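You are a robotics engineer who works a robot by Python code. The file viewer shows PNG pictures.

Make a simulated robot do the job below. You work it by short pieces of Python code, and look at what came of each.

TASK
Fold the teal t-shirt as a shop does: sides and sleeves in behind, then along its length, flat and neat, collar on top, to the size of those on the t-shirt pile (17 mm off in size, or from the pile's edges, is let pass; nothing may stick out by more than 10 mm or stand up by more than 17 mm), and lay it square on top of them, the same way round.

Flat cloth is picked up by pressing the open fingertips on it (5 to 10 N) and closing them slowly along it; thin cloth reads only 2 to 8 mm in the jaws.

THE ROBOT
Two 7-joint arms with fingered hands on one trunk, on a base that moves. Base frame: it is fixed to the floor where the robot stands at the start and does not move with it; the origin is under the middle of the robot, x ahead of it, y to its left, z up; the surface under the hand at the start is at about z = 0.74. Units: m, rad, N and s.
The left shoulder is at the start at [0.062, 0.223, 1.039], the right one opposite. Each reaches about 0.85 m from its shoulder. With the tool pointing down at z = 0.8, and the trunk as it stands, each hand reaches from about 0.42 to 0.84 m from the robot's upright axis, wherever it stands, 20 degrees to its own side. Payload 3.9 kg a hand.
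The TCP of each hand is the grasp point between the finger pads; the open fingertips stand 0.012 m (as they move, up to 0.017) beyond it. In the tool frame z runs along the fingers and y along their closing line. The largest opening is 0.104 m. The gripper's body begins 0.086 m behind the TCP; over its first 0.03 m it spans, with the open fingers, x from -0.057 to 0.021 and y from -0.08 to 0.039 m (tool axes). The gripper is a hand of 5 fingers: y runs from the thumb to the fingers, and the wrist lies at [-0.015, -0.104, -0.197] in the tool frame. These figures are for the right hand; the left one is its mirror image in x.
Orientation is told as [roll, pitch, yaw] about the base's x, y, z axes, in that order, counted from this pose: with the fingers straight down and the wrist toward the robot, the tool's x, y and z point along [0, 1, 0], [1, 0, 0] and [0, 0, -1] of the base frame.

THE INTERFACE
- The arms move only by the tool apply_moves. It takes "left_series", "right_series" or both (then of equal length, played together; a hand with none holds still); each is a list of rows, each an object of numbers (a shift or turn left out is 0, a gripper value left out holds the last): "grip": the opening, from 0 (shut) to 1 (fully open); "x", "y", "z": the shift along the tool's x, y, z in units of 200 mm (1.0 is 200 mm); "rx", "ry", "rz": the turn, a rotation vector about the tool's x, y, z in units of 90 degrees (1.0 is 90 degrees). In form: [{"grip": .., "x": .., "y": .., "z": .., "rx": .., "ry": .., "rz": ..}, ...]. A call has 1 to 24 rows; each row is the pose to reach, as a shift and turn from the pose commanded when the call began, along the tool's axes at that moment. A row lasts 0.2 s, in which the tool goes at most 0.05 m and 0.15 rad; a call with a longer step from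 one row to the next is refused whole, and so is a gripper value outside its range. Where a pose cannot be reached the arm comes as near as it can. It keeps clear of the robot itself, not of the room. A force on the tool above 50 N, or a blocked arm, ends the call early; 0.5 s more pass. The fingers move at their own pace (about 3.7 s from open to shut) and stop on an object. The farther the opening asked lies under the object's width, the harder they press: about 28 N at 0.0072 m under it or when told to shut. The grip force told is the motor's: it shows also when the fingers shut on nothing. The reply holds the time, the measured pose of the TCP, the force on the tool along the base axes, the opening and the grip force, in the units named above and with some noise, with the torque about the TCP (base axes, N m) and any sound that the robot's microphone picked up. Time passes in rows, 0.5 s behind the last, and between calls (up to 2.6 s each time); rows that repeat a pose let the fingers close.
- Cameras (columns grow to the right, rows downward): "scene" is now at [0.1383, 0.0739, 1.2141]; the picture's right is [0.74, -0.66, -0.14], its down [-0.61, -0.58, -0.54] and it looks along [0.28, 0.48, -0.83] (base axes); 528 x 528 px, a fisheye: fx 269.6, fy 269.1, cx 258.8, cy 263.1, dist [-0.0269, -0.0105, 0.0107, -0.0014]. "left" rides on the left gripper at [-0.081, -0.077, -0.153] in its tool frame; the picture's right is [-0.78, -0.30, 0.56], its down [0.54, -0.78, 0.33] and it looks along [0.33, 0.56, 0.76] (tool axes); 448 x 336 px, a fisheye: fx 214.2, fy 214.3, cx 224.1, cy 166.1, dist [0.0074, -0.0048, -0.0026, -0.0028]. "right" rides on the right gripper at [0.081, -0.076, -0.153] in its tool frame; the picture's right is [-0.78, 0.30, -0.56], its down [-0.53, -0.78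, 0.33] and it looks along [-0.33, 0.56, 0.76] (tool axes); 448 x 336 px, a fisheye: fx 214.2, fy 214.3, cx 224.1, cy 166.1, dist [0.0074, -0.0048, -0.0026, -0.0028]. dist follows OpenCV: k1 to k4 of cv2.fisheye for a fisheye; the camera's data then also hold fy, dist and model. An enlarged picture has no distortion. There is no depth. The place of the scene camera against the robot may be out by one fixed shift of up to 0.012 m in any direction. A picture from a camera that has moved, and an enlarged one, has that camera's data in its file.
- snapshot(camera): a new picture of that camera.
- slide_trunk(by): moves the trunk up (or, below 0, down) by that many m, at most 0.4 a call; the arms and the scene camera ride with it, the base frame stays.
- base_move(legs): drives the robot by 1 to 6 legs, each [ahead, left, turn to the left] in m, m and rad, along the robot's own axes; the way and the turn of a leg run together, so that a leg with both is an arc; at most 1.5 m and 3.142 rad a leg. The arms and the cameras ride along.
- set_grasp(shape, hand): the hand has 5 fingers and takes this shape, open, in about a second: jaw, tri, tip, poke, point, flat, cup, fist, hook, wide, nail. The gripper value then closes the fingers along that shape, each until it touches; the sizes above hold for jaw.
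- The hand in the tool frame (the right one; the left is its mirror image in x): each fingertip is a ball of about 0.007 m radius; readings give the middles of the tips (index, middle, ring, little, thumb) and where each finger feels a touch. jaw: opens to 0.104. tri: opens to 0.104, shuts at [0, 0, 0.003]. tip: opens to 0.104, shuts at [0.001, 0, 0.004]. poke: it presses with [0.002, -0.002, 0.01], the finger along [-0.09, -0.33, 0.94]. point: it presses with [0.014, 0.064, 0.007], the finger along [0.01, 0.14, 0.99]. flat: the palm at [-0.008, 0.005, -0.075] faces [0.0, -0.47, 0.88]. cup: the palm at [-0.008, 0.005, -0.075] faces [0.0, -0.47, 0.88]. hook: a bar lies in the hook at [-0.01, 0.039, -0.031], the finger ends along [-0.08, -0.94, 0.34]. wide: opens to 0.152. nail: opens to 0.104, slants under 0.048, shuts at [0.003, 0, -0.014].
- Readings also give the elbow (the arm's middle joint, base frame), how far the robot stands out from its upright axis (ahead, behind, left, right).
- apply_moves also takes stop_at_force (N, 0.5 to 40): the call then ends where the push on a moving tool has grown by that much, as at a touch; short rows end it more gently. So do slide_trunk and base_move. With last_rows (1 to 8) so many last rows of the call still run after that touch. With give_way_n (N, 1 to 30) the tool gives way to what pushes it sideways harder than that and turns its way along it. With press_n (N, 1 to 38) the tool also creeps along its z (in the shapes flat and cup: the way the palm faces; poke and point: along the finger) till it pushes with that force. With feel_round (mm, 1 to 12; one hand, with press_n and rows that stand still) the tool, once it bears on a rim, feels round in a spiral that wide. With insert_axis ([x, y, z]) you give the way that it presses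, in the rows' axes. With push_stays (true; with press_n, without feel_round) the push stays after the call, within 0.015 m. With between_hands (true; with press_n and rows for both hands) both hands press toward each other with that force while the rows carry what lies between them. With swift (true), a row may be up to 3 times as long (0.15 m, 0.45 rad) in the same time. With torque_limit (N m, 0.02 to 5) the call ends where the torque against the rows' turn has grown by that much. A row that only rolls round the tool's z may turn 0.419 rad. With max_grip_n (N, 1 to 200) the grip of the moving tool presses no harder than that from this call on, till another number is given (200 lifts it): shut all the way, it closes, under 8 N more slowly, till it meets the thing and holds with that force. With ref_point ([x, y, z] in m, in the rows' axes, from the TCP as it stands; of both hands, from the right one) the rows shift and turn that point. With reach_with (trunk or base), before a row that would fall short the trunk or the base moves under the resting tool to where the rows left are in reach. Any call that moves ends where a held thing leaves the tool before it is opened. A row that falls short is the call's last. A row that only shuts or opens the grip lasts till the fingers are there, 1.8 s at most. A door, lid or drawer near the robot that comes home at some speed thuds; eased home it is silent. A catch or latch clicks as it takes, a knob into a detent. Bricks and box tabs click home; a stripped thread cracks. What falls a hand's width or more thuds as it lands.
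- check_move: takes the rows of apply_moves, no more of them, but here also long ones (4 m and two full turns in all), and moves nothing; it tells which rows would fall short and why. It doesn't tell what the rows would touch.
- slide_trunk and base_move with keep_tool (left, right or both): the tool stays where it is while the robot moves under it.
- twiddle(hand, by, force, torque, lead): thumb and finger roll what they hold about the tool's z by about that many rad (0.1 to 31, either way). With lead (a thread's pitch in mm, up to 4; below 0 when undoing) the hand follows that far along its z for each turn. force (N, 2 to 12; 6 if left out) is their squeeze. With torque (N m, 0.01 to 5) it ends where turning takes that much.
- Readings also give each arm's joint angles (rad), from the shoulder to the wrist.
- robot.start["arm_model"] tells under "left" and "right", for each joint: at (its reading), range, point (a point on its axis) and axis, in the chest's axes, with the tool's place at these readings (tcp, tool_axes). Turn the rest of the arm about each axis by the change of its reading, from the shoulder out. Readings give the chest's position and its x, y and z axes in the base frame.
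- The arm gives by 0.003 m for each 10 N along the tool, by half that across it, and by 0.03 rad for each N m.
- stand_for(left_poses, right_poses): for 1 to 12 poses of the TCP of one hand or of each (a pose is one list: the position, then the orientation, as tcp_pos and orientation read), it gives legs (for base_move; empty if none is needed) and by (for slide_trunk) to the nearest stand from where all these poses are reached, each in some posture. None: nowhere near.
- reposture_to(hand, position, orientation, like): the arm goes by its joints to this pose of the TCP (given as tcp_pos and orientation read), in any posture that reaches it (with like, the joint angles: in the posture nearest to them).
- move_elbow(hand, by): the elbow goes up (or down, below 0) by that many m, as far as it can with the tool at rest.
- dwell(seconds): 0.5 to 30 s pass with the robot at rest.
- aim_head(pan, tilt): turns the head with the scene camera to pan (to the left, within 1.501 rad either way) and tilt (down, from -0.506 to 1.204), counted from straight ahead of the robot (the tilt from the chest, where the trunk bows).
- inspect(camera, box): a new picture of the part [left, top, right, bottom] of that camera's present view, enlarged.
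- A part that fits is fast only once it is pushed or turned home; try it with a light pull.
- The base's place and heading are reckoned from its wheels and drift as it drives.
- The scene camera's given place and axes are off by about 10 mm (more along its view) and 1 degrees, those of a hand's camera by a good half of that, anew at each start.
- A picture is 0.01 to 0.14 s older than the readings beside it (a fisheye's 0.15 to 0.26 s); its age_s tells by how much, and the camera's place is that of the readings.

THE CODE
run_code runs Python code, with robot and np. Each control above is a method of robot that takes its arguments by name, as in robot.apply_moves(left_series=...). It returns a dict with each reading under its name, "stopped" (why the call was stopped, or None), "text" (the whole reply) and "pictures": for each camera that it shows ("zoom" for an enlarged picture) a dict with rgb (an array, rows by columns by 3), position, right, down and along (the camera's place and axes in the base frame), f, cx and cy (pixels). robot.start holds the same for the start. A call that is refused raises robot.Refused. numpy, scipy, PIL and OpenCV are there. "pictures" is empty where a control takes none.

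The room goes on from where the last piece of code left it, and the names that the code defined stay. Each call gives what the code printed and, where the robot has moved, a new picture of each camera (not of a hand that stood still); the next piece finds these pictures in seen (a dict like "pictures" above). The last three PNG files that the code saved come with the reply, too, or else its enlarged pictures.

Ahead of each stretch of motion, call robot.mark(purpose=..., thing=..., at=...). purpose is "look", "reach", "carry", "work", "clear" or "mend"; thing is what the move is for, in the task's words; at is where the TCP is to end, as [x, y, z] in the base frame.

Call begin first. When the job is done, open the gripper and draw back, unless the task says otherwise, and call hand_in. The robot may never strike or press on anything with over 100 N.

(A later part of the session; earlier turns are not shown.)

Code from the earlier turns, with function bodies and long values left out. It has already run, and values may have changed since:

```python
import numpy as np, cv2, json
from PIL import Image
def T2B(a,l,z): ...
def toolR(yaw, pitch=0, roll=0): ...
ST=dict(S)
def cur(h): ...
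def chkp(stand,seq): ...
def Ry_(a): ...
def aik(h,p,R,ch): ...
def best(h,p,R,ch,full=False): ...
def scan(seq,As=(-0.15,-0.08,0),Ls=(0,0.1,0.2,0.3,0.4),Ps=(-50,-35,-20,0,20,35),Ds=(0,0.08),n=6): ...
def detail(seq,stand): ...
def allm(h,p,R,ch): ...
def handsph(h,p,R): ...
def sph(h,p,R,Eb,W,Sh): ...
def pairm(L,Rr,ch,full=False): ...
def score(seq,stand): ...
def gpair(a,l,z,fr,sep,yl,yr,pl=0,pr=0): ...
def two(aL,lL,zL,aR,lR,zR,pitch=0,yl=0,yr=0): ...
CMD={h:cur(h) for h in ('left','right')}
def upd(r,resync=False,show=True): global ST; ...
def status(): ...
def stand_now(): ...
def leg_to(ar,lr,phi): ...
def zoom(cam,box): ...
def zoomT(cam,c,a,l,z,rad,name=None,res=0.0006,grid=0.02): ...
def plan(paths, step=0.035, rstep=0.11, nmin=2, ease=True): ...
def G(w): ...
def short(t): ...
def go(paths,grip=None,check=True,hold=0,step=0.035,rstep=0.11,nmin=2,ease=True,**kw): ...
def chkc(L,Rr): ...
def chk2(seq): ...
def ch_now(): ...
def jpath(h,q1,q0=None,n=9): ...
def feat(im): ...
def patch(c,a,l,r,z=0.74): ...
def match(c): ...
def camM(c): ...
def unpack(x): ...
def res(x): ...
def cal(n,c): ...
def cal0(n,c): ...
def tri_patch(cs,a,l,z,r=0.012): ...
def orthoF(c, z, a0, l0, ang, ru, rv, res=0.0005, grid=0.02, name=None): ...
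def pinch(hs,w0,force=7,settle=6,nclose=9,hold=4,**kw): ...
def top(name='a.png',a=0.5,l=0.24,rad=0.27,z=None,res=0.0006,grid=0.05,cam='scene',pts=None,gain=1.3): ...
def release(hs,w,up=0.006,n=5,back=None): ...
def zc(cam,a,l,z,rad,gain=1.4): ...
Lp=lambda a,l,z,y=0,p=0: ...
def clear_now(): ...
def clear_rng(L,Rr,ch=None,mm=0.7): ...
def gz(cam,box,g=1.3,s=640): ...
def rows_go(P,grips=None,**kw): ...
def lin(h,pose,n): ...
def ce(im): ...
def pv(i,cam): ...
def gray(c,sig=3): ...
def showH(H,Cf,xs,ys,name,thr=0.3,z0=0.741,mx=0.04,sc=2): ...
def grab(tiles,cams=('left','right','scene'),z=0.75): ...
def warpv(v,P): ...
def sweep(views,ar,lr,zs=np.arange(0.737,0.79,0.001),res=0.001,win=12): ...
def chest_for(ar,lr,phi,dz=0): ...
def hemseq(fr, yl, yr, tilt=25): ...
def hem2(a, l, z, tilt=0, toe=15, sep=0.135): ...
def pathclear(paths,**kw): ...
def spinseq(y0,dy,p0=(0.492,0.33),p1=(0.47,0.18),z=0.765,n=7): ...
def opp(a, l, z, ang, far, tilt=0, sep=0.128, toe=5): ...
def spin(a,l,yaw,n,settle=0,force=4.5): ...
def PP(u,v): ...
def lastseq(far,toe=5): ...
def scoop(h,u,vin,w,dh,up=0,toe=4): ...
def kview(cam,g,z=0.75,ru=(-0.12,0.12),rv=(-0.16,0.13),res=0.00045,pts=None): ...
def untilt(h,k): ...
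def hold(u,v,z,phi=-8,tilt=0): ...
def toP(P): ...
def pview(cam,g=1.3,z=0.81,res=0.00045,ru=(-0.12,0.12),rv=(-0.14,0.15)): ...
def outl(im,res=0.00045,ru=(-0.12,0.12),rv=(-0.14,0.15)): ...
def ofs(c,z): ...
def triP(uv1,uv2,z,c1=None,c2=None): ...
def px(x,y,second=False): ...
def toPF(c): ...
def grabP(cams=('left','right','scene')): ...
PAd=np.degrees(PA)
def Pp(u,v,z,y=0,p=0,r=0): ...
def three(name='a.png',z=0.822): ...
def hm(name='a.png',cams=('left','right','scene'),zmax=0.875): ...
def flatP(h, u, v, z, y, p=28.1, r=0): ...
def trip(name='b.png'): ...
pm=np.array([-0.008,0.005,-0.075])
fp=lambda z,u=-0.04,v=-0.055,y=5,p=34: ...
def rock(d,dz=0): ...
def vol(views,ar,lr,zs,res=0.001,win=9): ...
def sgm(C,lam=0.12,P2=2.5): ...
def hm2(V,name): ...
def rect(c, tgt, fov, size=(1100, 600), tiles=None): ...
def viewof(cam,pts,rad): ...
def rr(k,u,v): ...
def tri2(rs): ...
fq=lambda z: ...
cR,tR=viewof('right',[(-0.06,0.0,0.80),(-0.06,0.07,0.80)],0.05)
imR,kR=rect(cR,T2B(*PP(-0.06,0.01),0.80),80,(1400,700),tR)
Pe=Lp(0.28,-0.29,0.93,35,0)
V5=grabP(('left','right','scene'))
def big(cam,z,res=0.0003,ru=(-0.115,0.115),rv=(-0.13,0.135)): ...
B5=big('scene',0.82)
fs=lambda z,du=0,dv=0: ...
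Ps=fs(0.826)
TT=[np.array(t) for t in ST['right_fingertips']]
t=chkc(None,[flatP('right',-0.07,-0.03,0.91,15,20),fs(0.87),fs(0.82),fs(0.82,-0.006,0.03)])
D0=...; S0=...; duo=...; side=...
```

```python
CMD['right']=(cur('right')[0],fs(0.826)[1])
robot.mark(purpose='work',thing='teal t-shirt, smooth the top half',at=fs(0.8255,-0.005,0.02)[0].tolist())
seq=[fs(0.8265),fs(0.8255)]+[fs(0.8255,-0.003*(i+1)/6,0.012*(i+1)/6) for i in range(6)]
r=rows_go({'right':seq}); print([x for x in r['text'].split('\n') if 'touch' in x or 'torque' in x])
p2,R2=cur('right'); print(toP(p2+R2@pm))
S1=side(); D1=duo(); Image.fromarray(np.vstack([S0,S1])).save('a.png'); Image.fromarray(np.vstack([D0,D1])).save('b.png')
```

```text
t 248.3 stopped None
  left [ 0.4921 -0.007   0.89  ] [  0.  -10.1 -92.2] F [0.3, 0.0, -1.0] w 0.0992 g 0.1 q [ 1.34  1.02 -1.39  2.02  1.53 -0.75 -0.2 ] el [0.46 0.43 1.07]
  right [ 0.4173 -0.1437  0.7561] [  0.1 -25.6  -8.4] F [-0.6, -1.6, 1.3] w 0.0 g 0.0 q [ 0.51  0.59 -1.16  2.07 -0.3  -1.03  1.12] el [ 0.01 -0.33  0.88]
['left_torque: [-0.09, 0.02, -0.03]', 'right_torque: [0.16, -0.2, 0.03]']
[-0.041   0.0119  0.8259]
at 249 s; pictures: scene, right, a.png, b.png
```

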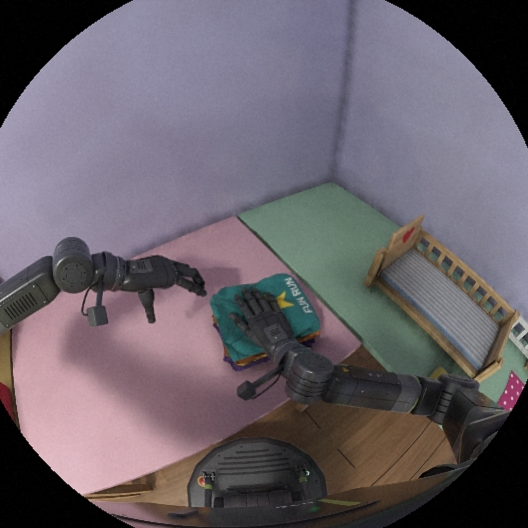

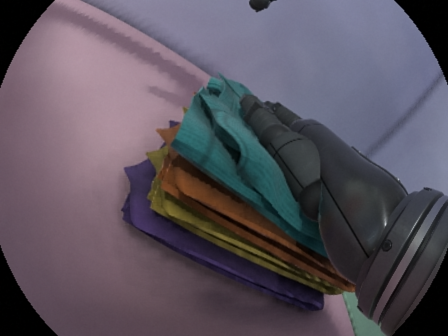

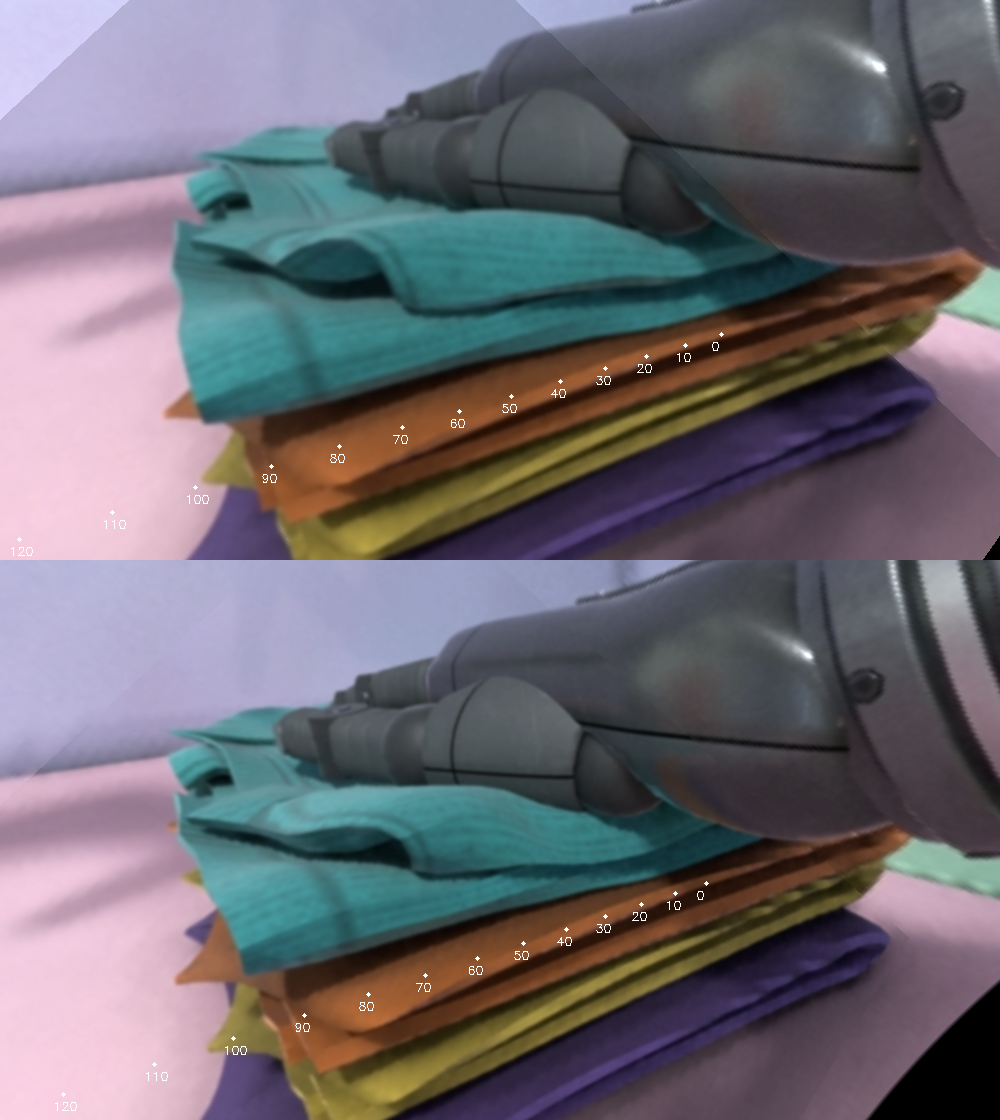

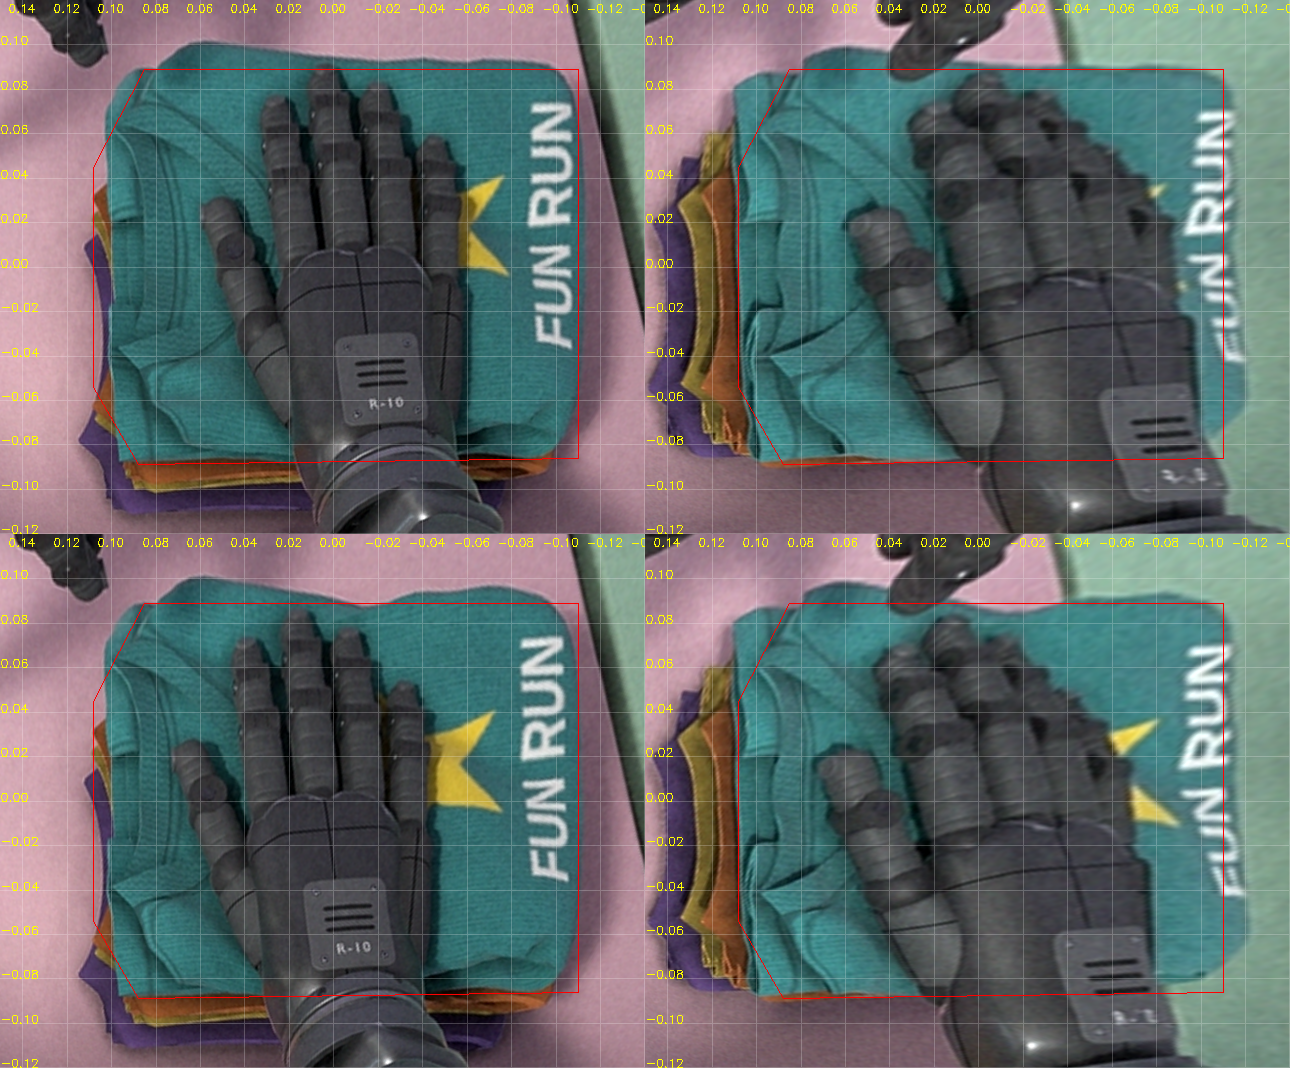

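```python
Rh=flatP('right',-0.045,-0.055,0.868,5,26)
for y in(-90,-80,-100):
  for pt in(30,40,50):
    print(y,pt,[clear_rng(Pp(u,v,0.822,y,pt),Rh) for u,v in((-0.066,0.07),(-0.066,0.13),(0.08,0.075))])
```

```text
-90 30 ['m 0.46 0.32 clear 0.048..0.048', 'm 0.40 0.32 clear 0.082..0.082', 'm 0.96 0.32 clear 0.085..0.085']
-90 40 ['m 0.52 0.32 clear 0.051..0.051', 'm 0.47 0.32 clear 0.085..0.085', 'm 0.76 0.32 clear 0.089..0.089']
-90 50 ['m 0.57 0.32 clear 0.056..0.056', 'm 0.56 0.32 clear 0.087..0.087', 'm 0.53 0.32 clear 0.093..0.093']
-80 30 ['m 0.37 0.32 clear 0.050..0.050', 'm 0.30 0.32 clear 0.084..0.084', 'm 0.85 0.32 clear 0.089..0.089']
-80 40 ['m 0.41 0.32 clear 0.053..0.053', 'm 0.37 0.32 clear 0.088..0.088', 'm 0.83 0.32 clear 0.092..0.092']
-80 50 ['m 0.49 0.32 clear 0.057..0.057', 'm 0.45 0.32 clear 0.090..0.090', 'm 0.52 0.32 clear 0.096..0.096']
-100 30 ['m 0.57 0.32 clear 0.046..0.046', 'm 0.51 0.32 clear 0.080..0.080', 'm 0.93 0.32 clear 0.081..0.081']
-100 40 ['m 0.64 0.32 clear 0.049..0.049', 'm 0.59 0.32 clear 0.082..0.082', 'm 0.74 0.32 clear 0.086..0.086']
-100 50 ['m 0.52 0.32 clear 0.053..0.053', 'm 0.55 0.32 clear 0.084..0.084', 'm 0.56 0.32 clear 0.090..0.090']
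at 249 s; pictures: none, as the robot has not moved
```

```python
Lq=Pp(-0.064,0.118,0.835,-95,40)
robot.mark(purpose='reach',thing='teal t-shirt, near shoulder',at=Lq[0].tolist())
r=robot.set_grasp(shape='tip',hand='left'); upd(r,show=False)
print(ST['left_fingertips'],ST['left_gripper_width'])
r=go({'right':[fs(0.85,-0.003,0.012),fs(0.868,-0.005,-0.015),Rh],'left':[Pp(-0.02,0.175,0.875,-88,25),Pp(-0.06,0.155,0.845,-95,40),Lq]},grip={'left':G(0.018),'right':None},step=0.018,rstep=0.06)
p,R=cur('left'); print(ST['left_fingertips'],[toP(p+R@np.array(t)) for t in ST['left_fingertips']])
def near3(u,v,z=0.82,rad=0.06,name='b.png'):
    o=[]
    for cam,fov in(('right',62),('left',42),('scene',14)):
        c,t=viewof(cam,[(u,v,z)],rad); im,k=rect(c,T2B(*PP(u,v),z),fov,(640,560),t); o.append((im,k))
    Image.fromarray(np.hstack([x[0] for x in o])).save(name); return [x[1] for x in o]
K=near3(-0.066,0.095,rad=0.08)
```

```text
[[-0.0015, 0.0567, 0.0028], [0.0088, -0.0042, -0.046], [0.026, -0.0075, -0.0527], [0.0371, -0.0088, -0.0563], [0.0001, -0.0592, 0.0014]] 0.0968
rows 14
t 253.8 stopped None
  left [ 0.3889 -0.0394  0.8347] [-1.000e-01 -3.980e+01 -1.073e+02] F [1.7, -0.8, -1.1] w 0.0184 g 0.0 q [ 0.73  0.98 -1.16  2.    2.3  -0.43 -1.4 ] el [0.41 0.45 0.97]
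  right [ 0.3999 -0.2071  0.7978] [ -0.3 -25.9  -7.4] F [-0.9, -0.6, -0.6] w 0.0 g 0.0 q [ 0.57  0.81 -1.08  2.19 -0.11 -0.96  1.09] el [-0.02 -0.38  0.92]
[[-0.0009, 0.0151, 0.0041], [0.0086, -0.0037, -0.047], [0.025, -0.0074, -0.0545], [0.0358, -0.009, -0.0622], [-0.0002, -0.0171, 0.0026]] [array([-0.0658,  0.1036,  0.8412]), array([-0.0522,  0.1498,  0.8684]), array([-0.0351,  0.156 ,  0.8718]), array([-0.0238,  0.1611,  0.8767]), array([-0.0629,  0.1292,  0.8218])]
at 254 s; pictures: scene, right, left, b.png
```

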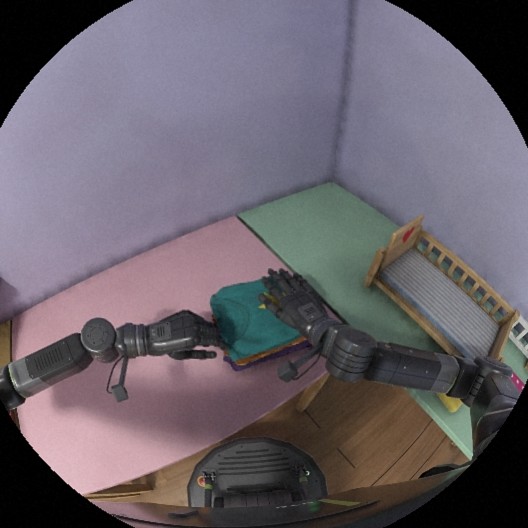

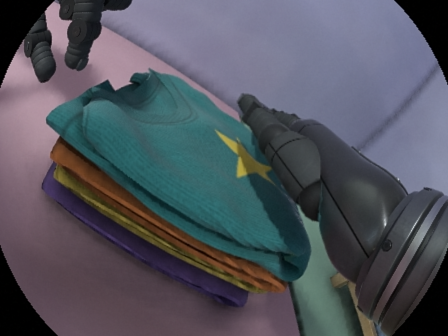

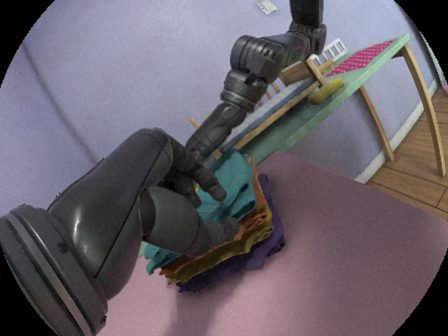

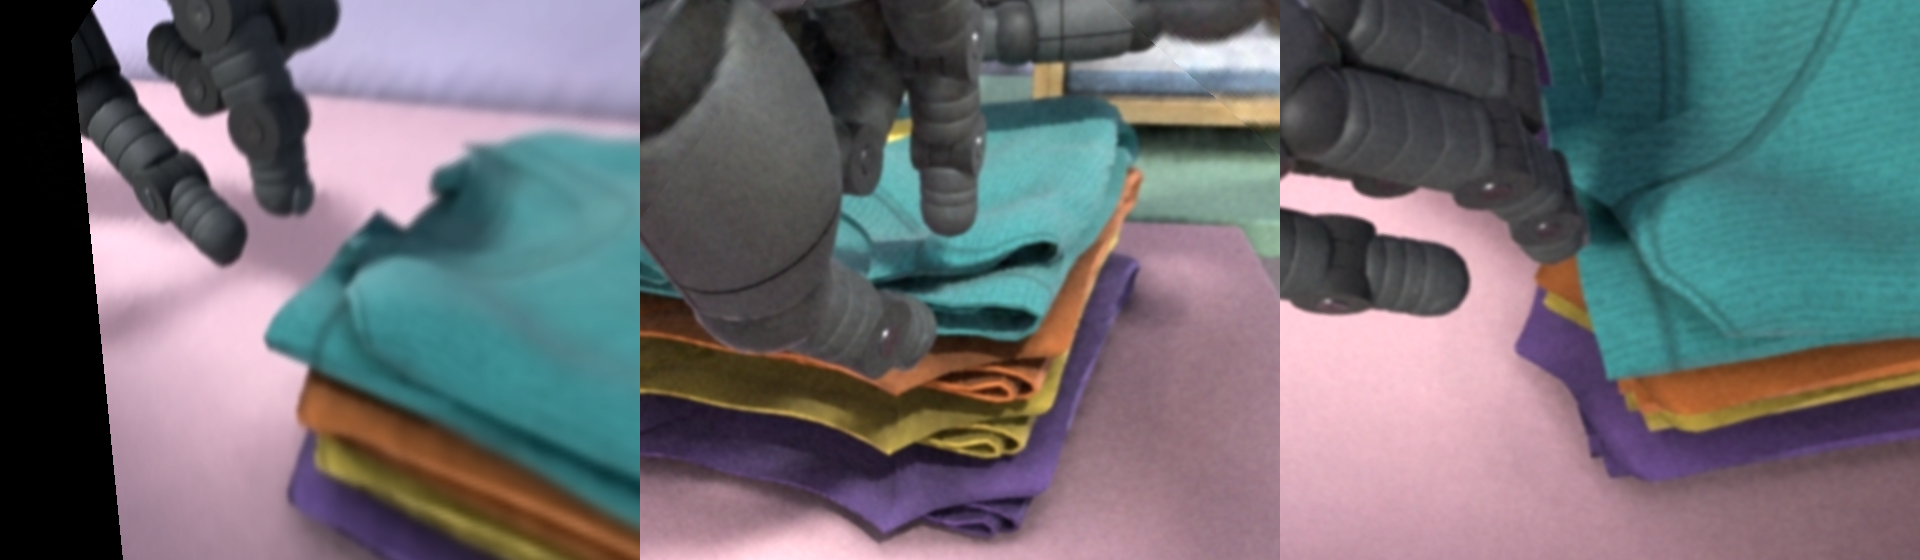

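```python
def pj(k,P):
    d=P-k['position']; return np.array([k['cx']+k['f']*(d@k['right'])/(d@k['along']),k['cy']+k['f']*(d@k['down'])/(d@k['along'])])
def cross(ka,pts,kb,curve):
    # for each pixel in view a find where its ray meets a polyline traced in view b
    cv=np.array(curve,float); cv=np.vstack([np.linspace(cv[i],cv[i+1],30) for i in range(len(cv)-1)])
    for q in pts:
        o,d=rr(ka,*q); ts=np.arange(0.08,0.8,0.0003); e=[np.linalg.norm(cv-pj(kb,o+d*t),axis=1).min() for t in ts]; i=int(np.argmin(e)); print(q,toP(o+d*ts[i]),round(e[i],1))
print('shoulder'); cross(K[1],[(260,272),(300,262),(340,252),(380,244),(412,241)],K[2],[(305,200),(335,222),(350,255),(380,288),(420,315),(452,338)])
print('hem'); cross(K[1],[(290,302),(330,308),(370,310),(392,313)],K[2],[(292,190),(300,260),(312,320),(328,377)])
print('thumb',tri2([rr(K[0],218,238),rr(K[2],160,282)]))
print('index',tri2([rr(K[0],283,188),rr(K[1],308,208)]))
```

```text
shoulder
(260, 272) [-0.0485  0.0937  0.8192] 0.6
(300, 262) [-0.0581  0.0889  0.8216] 0.5
(340, 252) [-0.0682  0.0854  0.8245] 0.6
(380, 244) [-0.0771  0.0781  0.8253] 0.6
(412, 241) [-0.0843  0.071   0.8245] 0.7
hem
(290, 302) [-0.0588  0.0982  0.814 ] 0.6
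(330, 308) [-0.0696  0.0975  0.8137] 0.6
(370, 310) [-0.0801  0.0967  0.8144] 0.6
(392, 313) [-0.0857  0.096   0.8142] 0.6
thumb (array([-0.065 ,  0.1291,  0.8231]), [0.0018, 0.0018])
index (array([-0.0666,  0.1057,  0.8434]), [0.0004, 0.0004])
at 254 s; pictures: none, as the robot has not moved
```

```python
def Th(u,v,z,pt=52,y=-95):
    R=toolR(PAd+y,pt); return (T2B(*PP(u,v),z)-R@np.array([0,-0.0171,0.0026]),R)
G1=Th(-0.066,0.076,0.8155)
robot.mark(purpose='reach',thing='teal t-shirt, near shoulder',at=G1[0].tolist())
r=go({'left':[Th(-0.065,0.112,0.824,49),Th(-0.066,0.098,0.821),Th(-0.066,0.091,0.8155),G1]},step=0.007,rstep=0.06)
p,R=cur('left'); print([toP(p+R@np.array(ST['left_fingertips'][i])) for i in(0,4)])
K=near3(-0.066,0.085,rad=0.07)
```

```text
rows 10
t 256.3 stopped None
  left [ 0.3753 -0.088   0.8304] [   0.   -51.9 -107.2] F [1.8, -0.1, -1.1] w 0.02 g 0.0 q [ 0.49  0.74 -0.94  1.86  2.4  -0.52 -1.65] el [0.37 0.41 0.9 ]
  right [ 0.3998 -0.2073  0.7978] [ -0.3 -25.9  -7.4] F [-0.9, -0.4, -0.6] w 0.0 g 0.0 q [ 0.57  0.81 -1.08  2.19 -0.11 -0.96  1.09] el [-0.02 -0.38  0.92]
[array([-0.0685,  0.055 ,  0.8398]), array([-0.066 ,  0.0759,  0.8153])]
at 256 s; pictures: scene, left, b.png
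```

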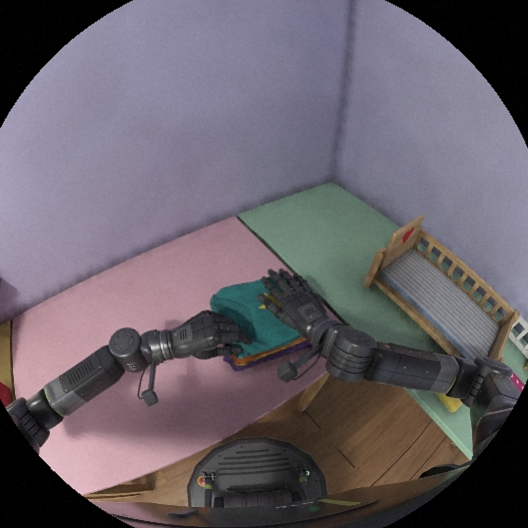

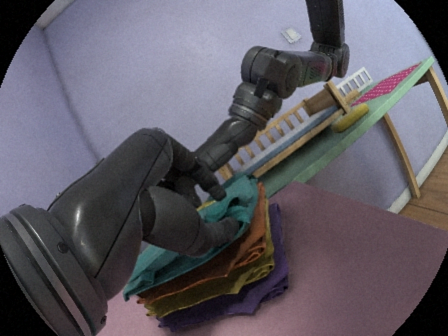

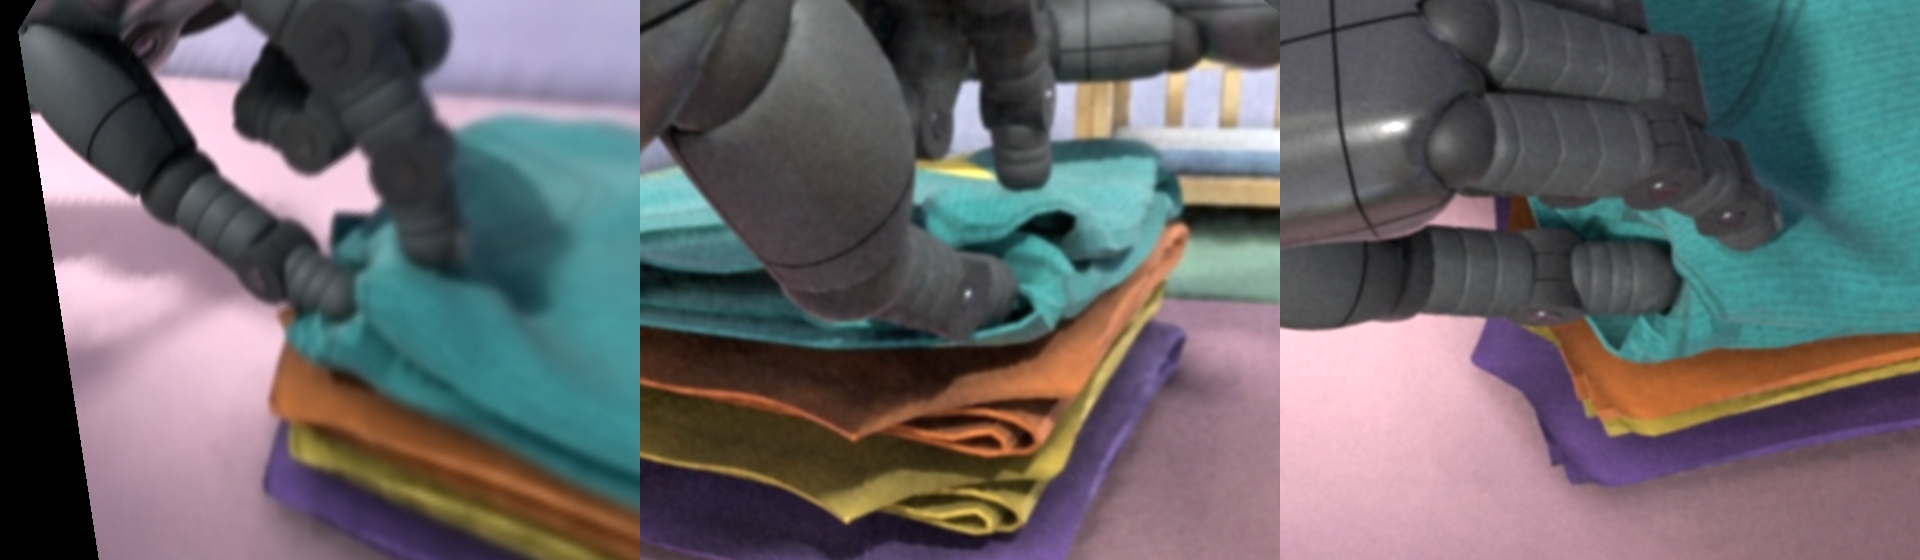

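```python
def near2(u,v,z=0.82,rad=0.05,fov=(42,26,9),sz=(660,660),name='b.png'):
    o=[]
    for cam,f in zip(('right','left','scene'),fov):
        c,t=viewof(cam,[(u,v,z)],rad); o.append(rect(c,T2B(*PP(u,v),z),f,sz,t))
    Image.fromarray(np.hstack([x[0] for x in o])).save(name); return [x[1] for x in o]
K=near2(-0.072,0.072,rad=0.045)
Image.fromarray(np.vstack([B5[380:],big('scene',0.82)[380:]])).save('a.png')
```

```text
at 256 s; pictures: b.png, a.png
```

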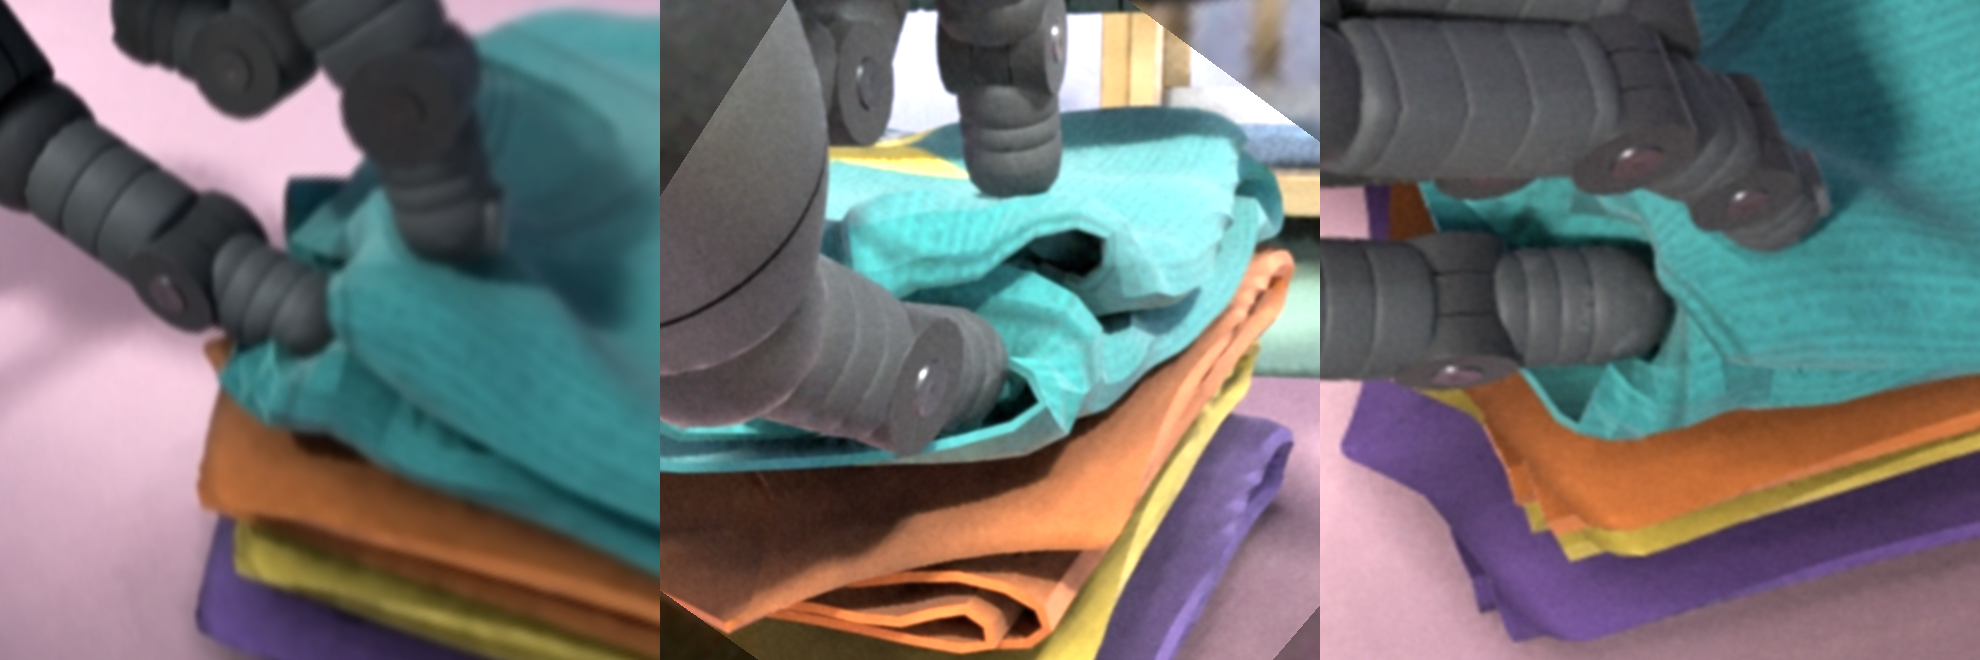

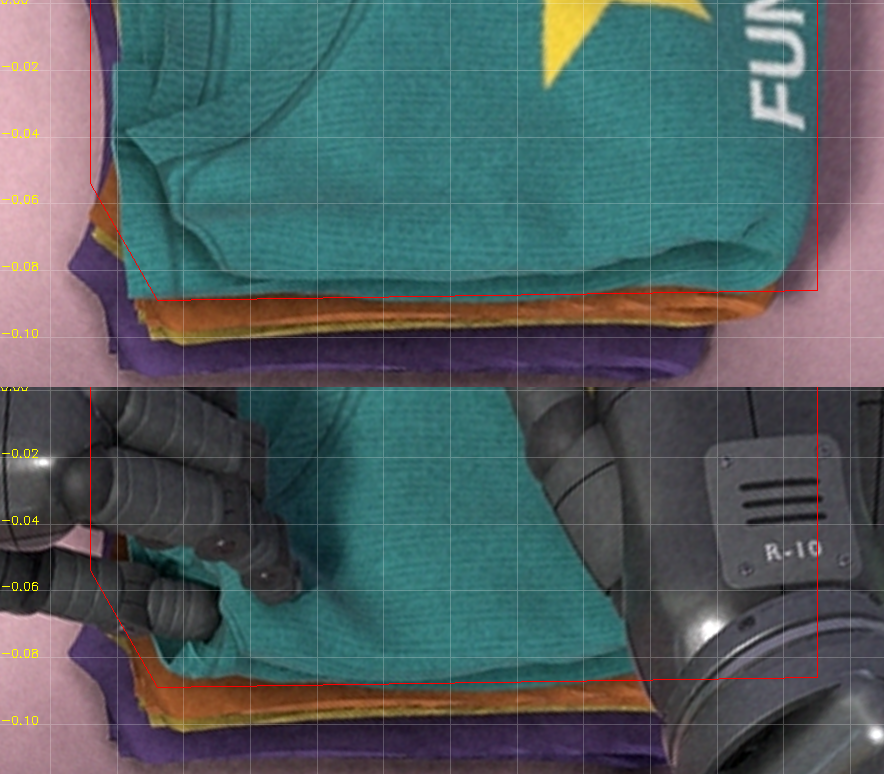

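```python
G2=Th(-0.066,0.076,0.816,42)
robot.mark(purpose='reach',thing='teal t-shirt, near shoulder',at=G2[0].tolist())
seq=[Th(-0.066,0.076,0.8157,47),G2,G2,G2,G2,G2,G2]
g0=G(0.018)
r=rows_go({'left':seq},{'left':[g0,g0,g0*0.66,g0*0.33,0,0,0]},max_grip_n=8)
print([x for x in r['text'].split('\n') if 'touch' in x or 'grip' in x])
p,R=cur('left'); print([toP(p+R@np.array(ST['left_fingertips'][i])) for i in(0,4)])
K=near2(-0.072,0.072,rad=0.045)
```

```text
t 258.2 stopped None
  left [ 0.3749 -0.0906  0.8296] [ 1.000e-01 -4.220e+01 -1.073e+02] F [1.9, -0.2, -1.0] w 0.0116 g 8.0 q [ 0.75  0.82 -1.2   1.94  2.2  -0.37 -1.34] el [0.42 0.4  0.95]
  right [ 0.3999 -0.2074  0.7979] [ -0.3 -25.9  -7.4] F [-0.8, -0.5, -0.5] w 0.0 g 0.0 q [ 0.57  0.81 -1.08  2.19 -0.11 -0.96  1.09] el [-0.02 -0.38  0.92]
['left_gripper_width: 0.0116', 'left_gripper_force: 8.0', 'right_gripper_width: 0.0', 'right_gripper_force: 0.0']
[array([-0.0686,  0.0578,  0.8329]), array([-0.0657,  0.0704,  0.822 ])]
at 258 s; pictures: scene, left, b.png
```

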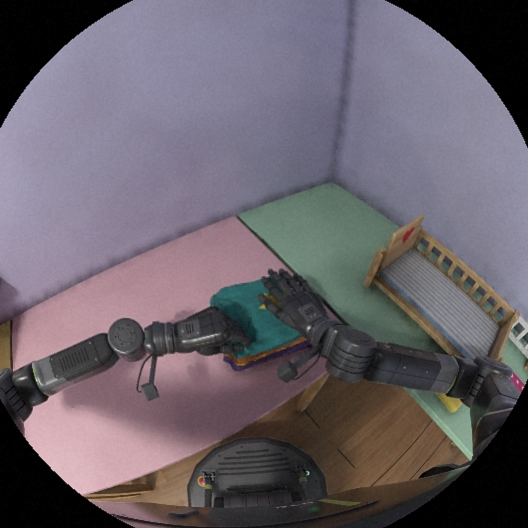

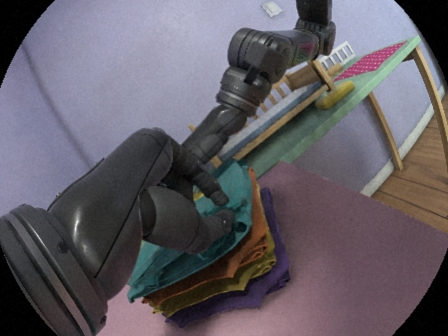

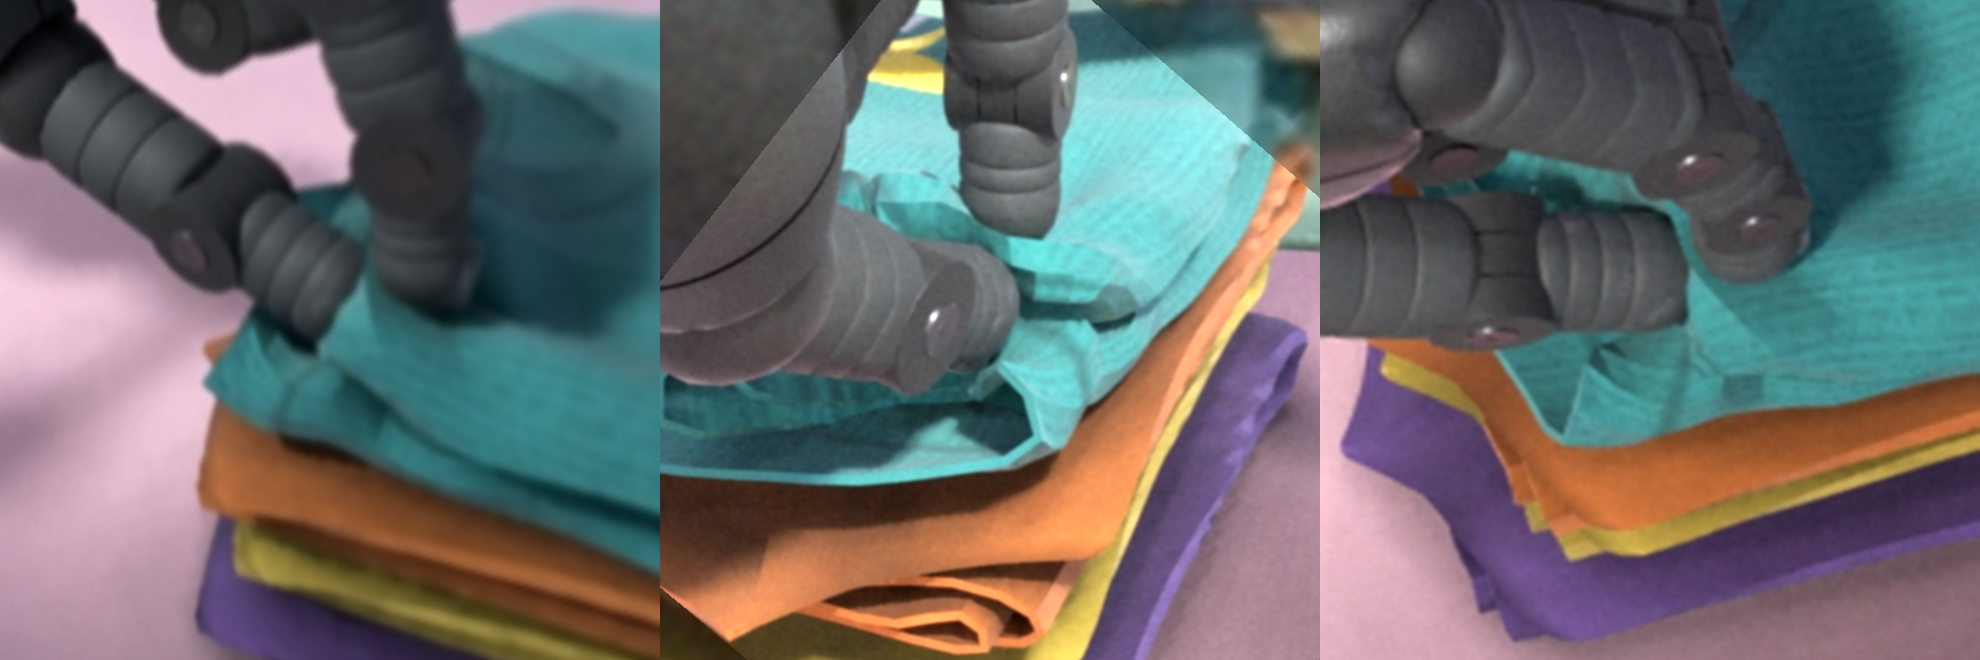

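```python
G3=Th(-0.067,0.102,0.818,45)
robot.mark(purpose='work',thing='teal t-shirt, draw the near shoulder over the hem',at=G3[0].tolist())
r=go({'left':[Th(-0.066,0.088,0.819,44),G3]},step=0.006)
K=near2(-0.072,0.088,rad=0.05)
Image.fromarray(np.hstack([B5,big('scene',0.82)])).save('a.png')
```

```text
rows 7
t 260.1 stopped None
  left [ 0.3797 -0.0642  0.8313] [   0.   -44.9 -107.2] F [2.2, -1.0, -1.0] w 0.0088 g 7.8 q [ 0.6   0.87 -1.04  1.95  2.3  -0.46 -1.48] el [0.4  0.43 0.94]
  right [ 0.3999 -0.2074  0.7979] [ -0.3 -25.9  -7.4] F [-1.1, -0.3, -0.4] w 0.0 g 0.0 q [ 0.57  0.81 -1.08  2.19 -0.11 -0.96  1.09] el [-0.02 -0.38  0.92]
at 260 s; pictures: scene, left, b.png, a.png
```

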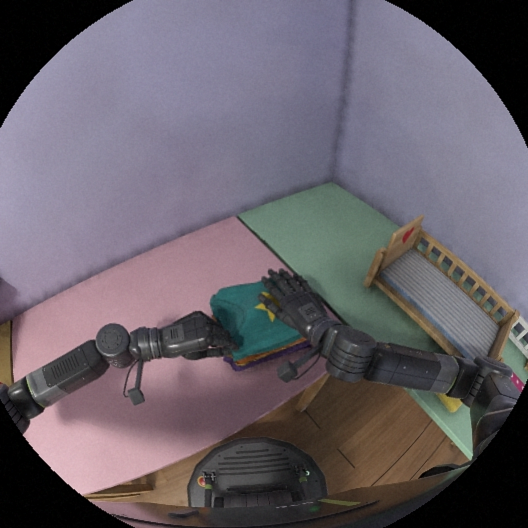

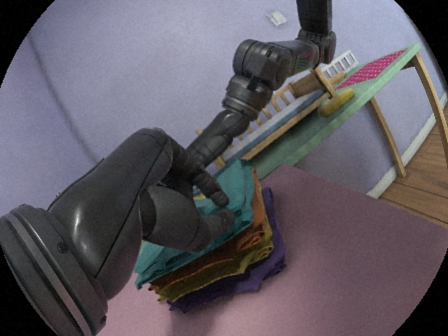

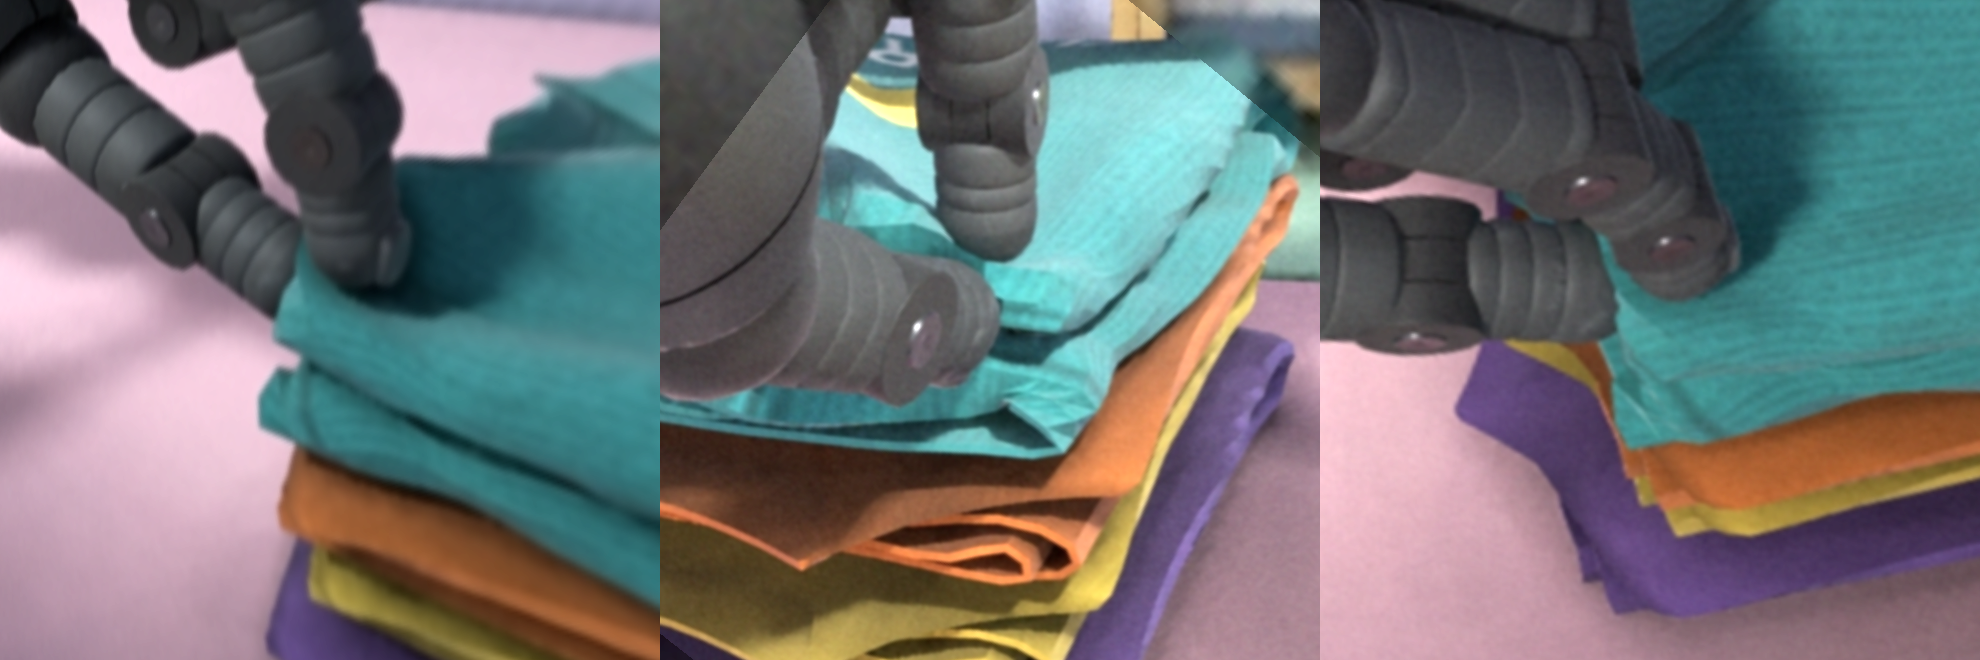

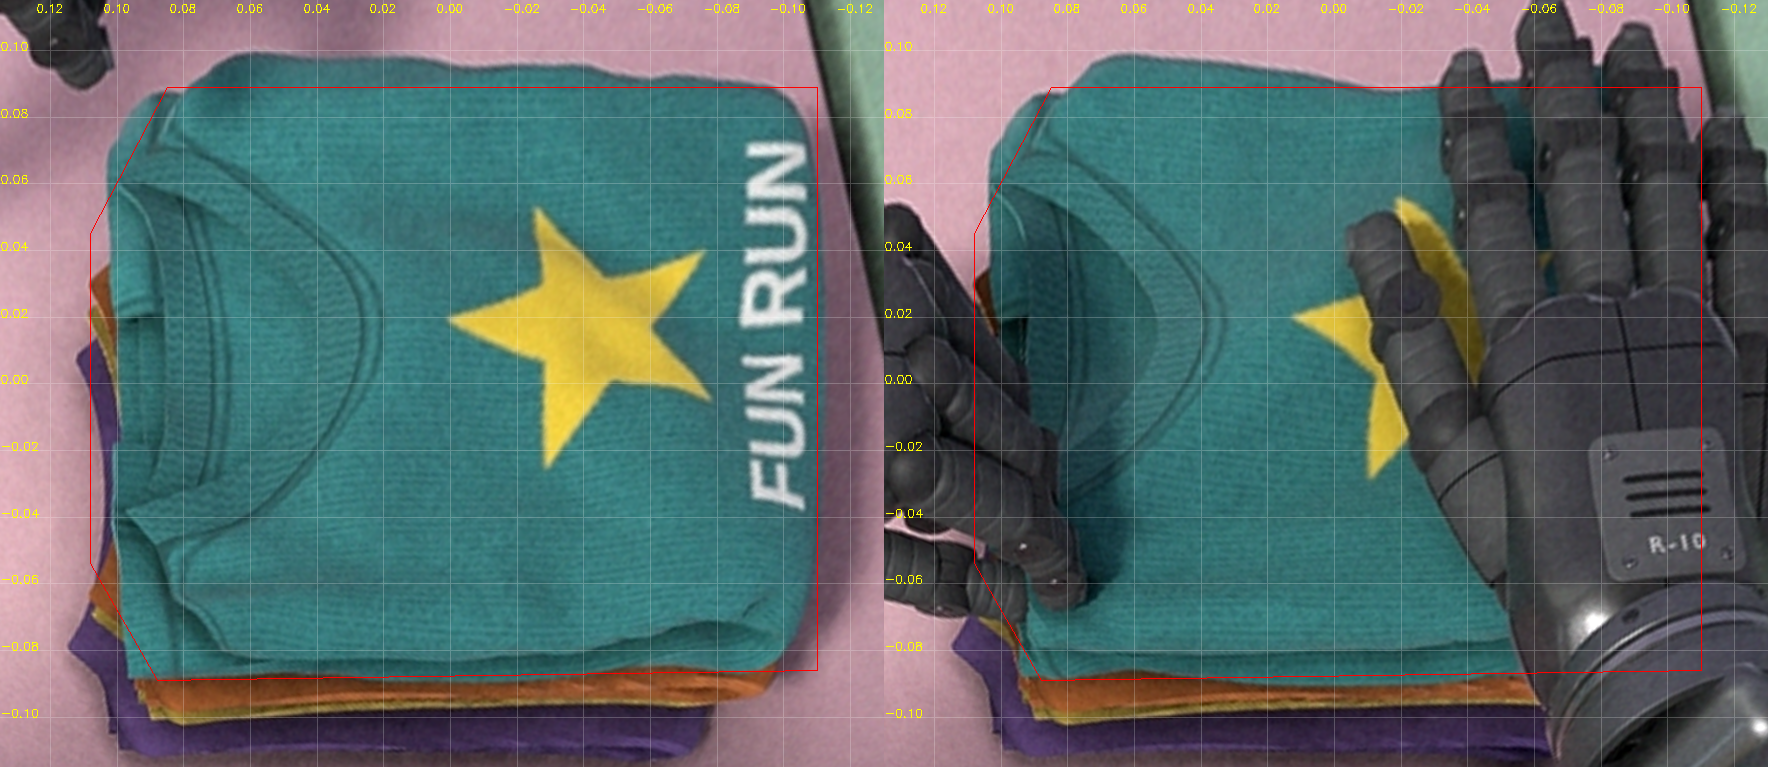

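```python
Fq=Th(0.088,0.128,0.826,42,-103)
print(chkc([Th(-0.069,0.104,0.816,47),Th(-0.066,0.125,0.822,47),Th(0.0,0.145,0.83,45,-98),Fq,Th(0.078,0.07,0.82,48,-103)],None))
robot.mark(purpose='clear',thing='teal t-shirt, near shoulder',at=Th(-0.066,0.125,0.822,47)[0].tolist())
A_=Th(-0.069,0.104,0.816,47)
r=rows_go({'left':[Th(-0.068,0.103,0.817,46),A_,A_,A_,A_]},{'left':[0,0,G(0.014),G(0.018),G(0.018)]})
robot.mark(purpose='reach',thing='teal t-shirt, far shoulder',at=Fq[0].tolist())
r=go({'left':[Th(-0.067,0.125,0.821,47),Th(-0.04,0.143,0.83,46),Th(0.04,0.143,0.83,44,-100),Fq]},step=0.02,grip=G(0.018))
K=near2(0.075,0.09,rad=0.06,fov=(25,32,10))
Image.fromarray(np.hstack([B5,big('scene',0.82)])).save('a.png')
```

```text
every row is in reach
t 261.9 stopped None
  left [ 0.3781 -0.0612  0.8301] [  -0.3  -47.2 -107. ] F [1.9, -0.4, -1.3] w 0.0192 g 0.0 q [ 0.53  0.85 -0.98  1.94  2.35 -0.49 -1.55] el [0.38 0.43 0.93]
  right [ 0.3998 -0.2073  0.7979] [ -0.3 -26.   -7.4] F [-1.0, -0.4, -0.5] w 0.0 g 0.0 q [ 0.57  0.81 -1.08  2.19 -0.11 -0.96  1.09] el [-0.02 -0.38  0.92]
rows 12
t 265.3 stopped None
  left [ 0.5347 -0.0714  0.8396] [  -0.3  -42.  -115. ] F [1.9, -0.1, -1.3] w 0.0196 g 0.0 q [ 0.9   0.65 -0.96  1.27  2.39 -1.07 -1.55] el [0.45 0.34 0.95]
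  right [ 0.4004 -0.2075  0.7976] [ -0.2 -25.9  -7.4] F [-1.0, -0.3, -0.5] w 0.0 g 0.0 q [ 0.57  0.81 -1.08  2.19 -0.11 -0.96  1.09] el [-0.02 -0.38  0.92]
at 265 s; pictures: scene, left, b.png, a.png
```

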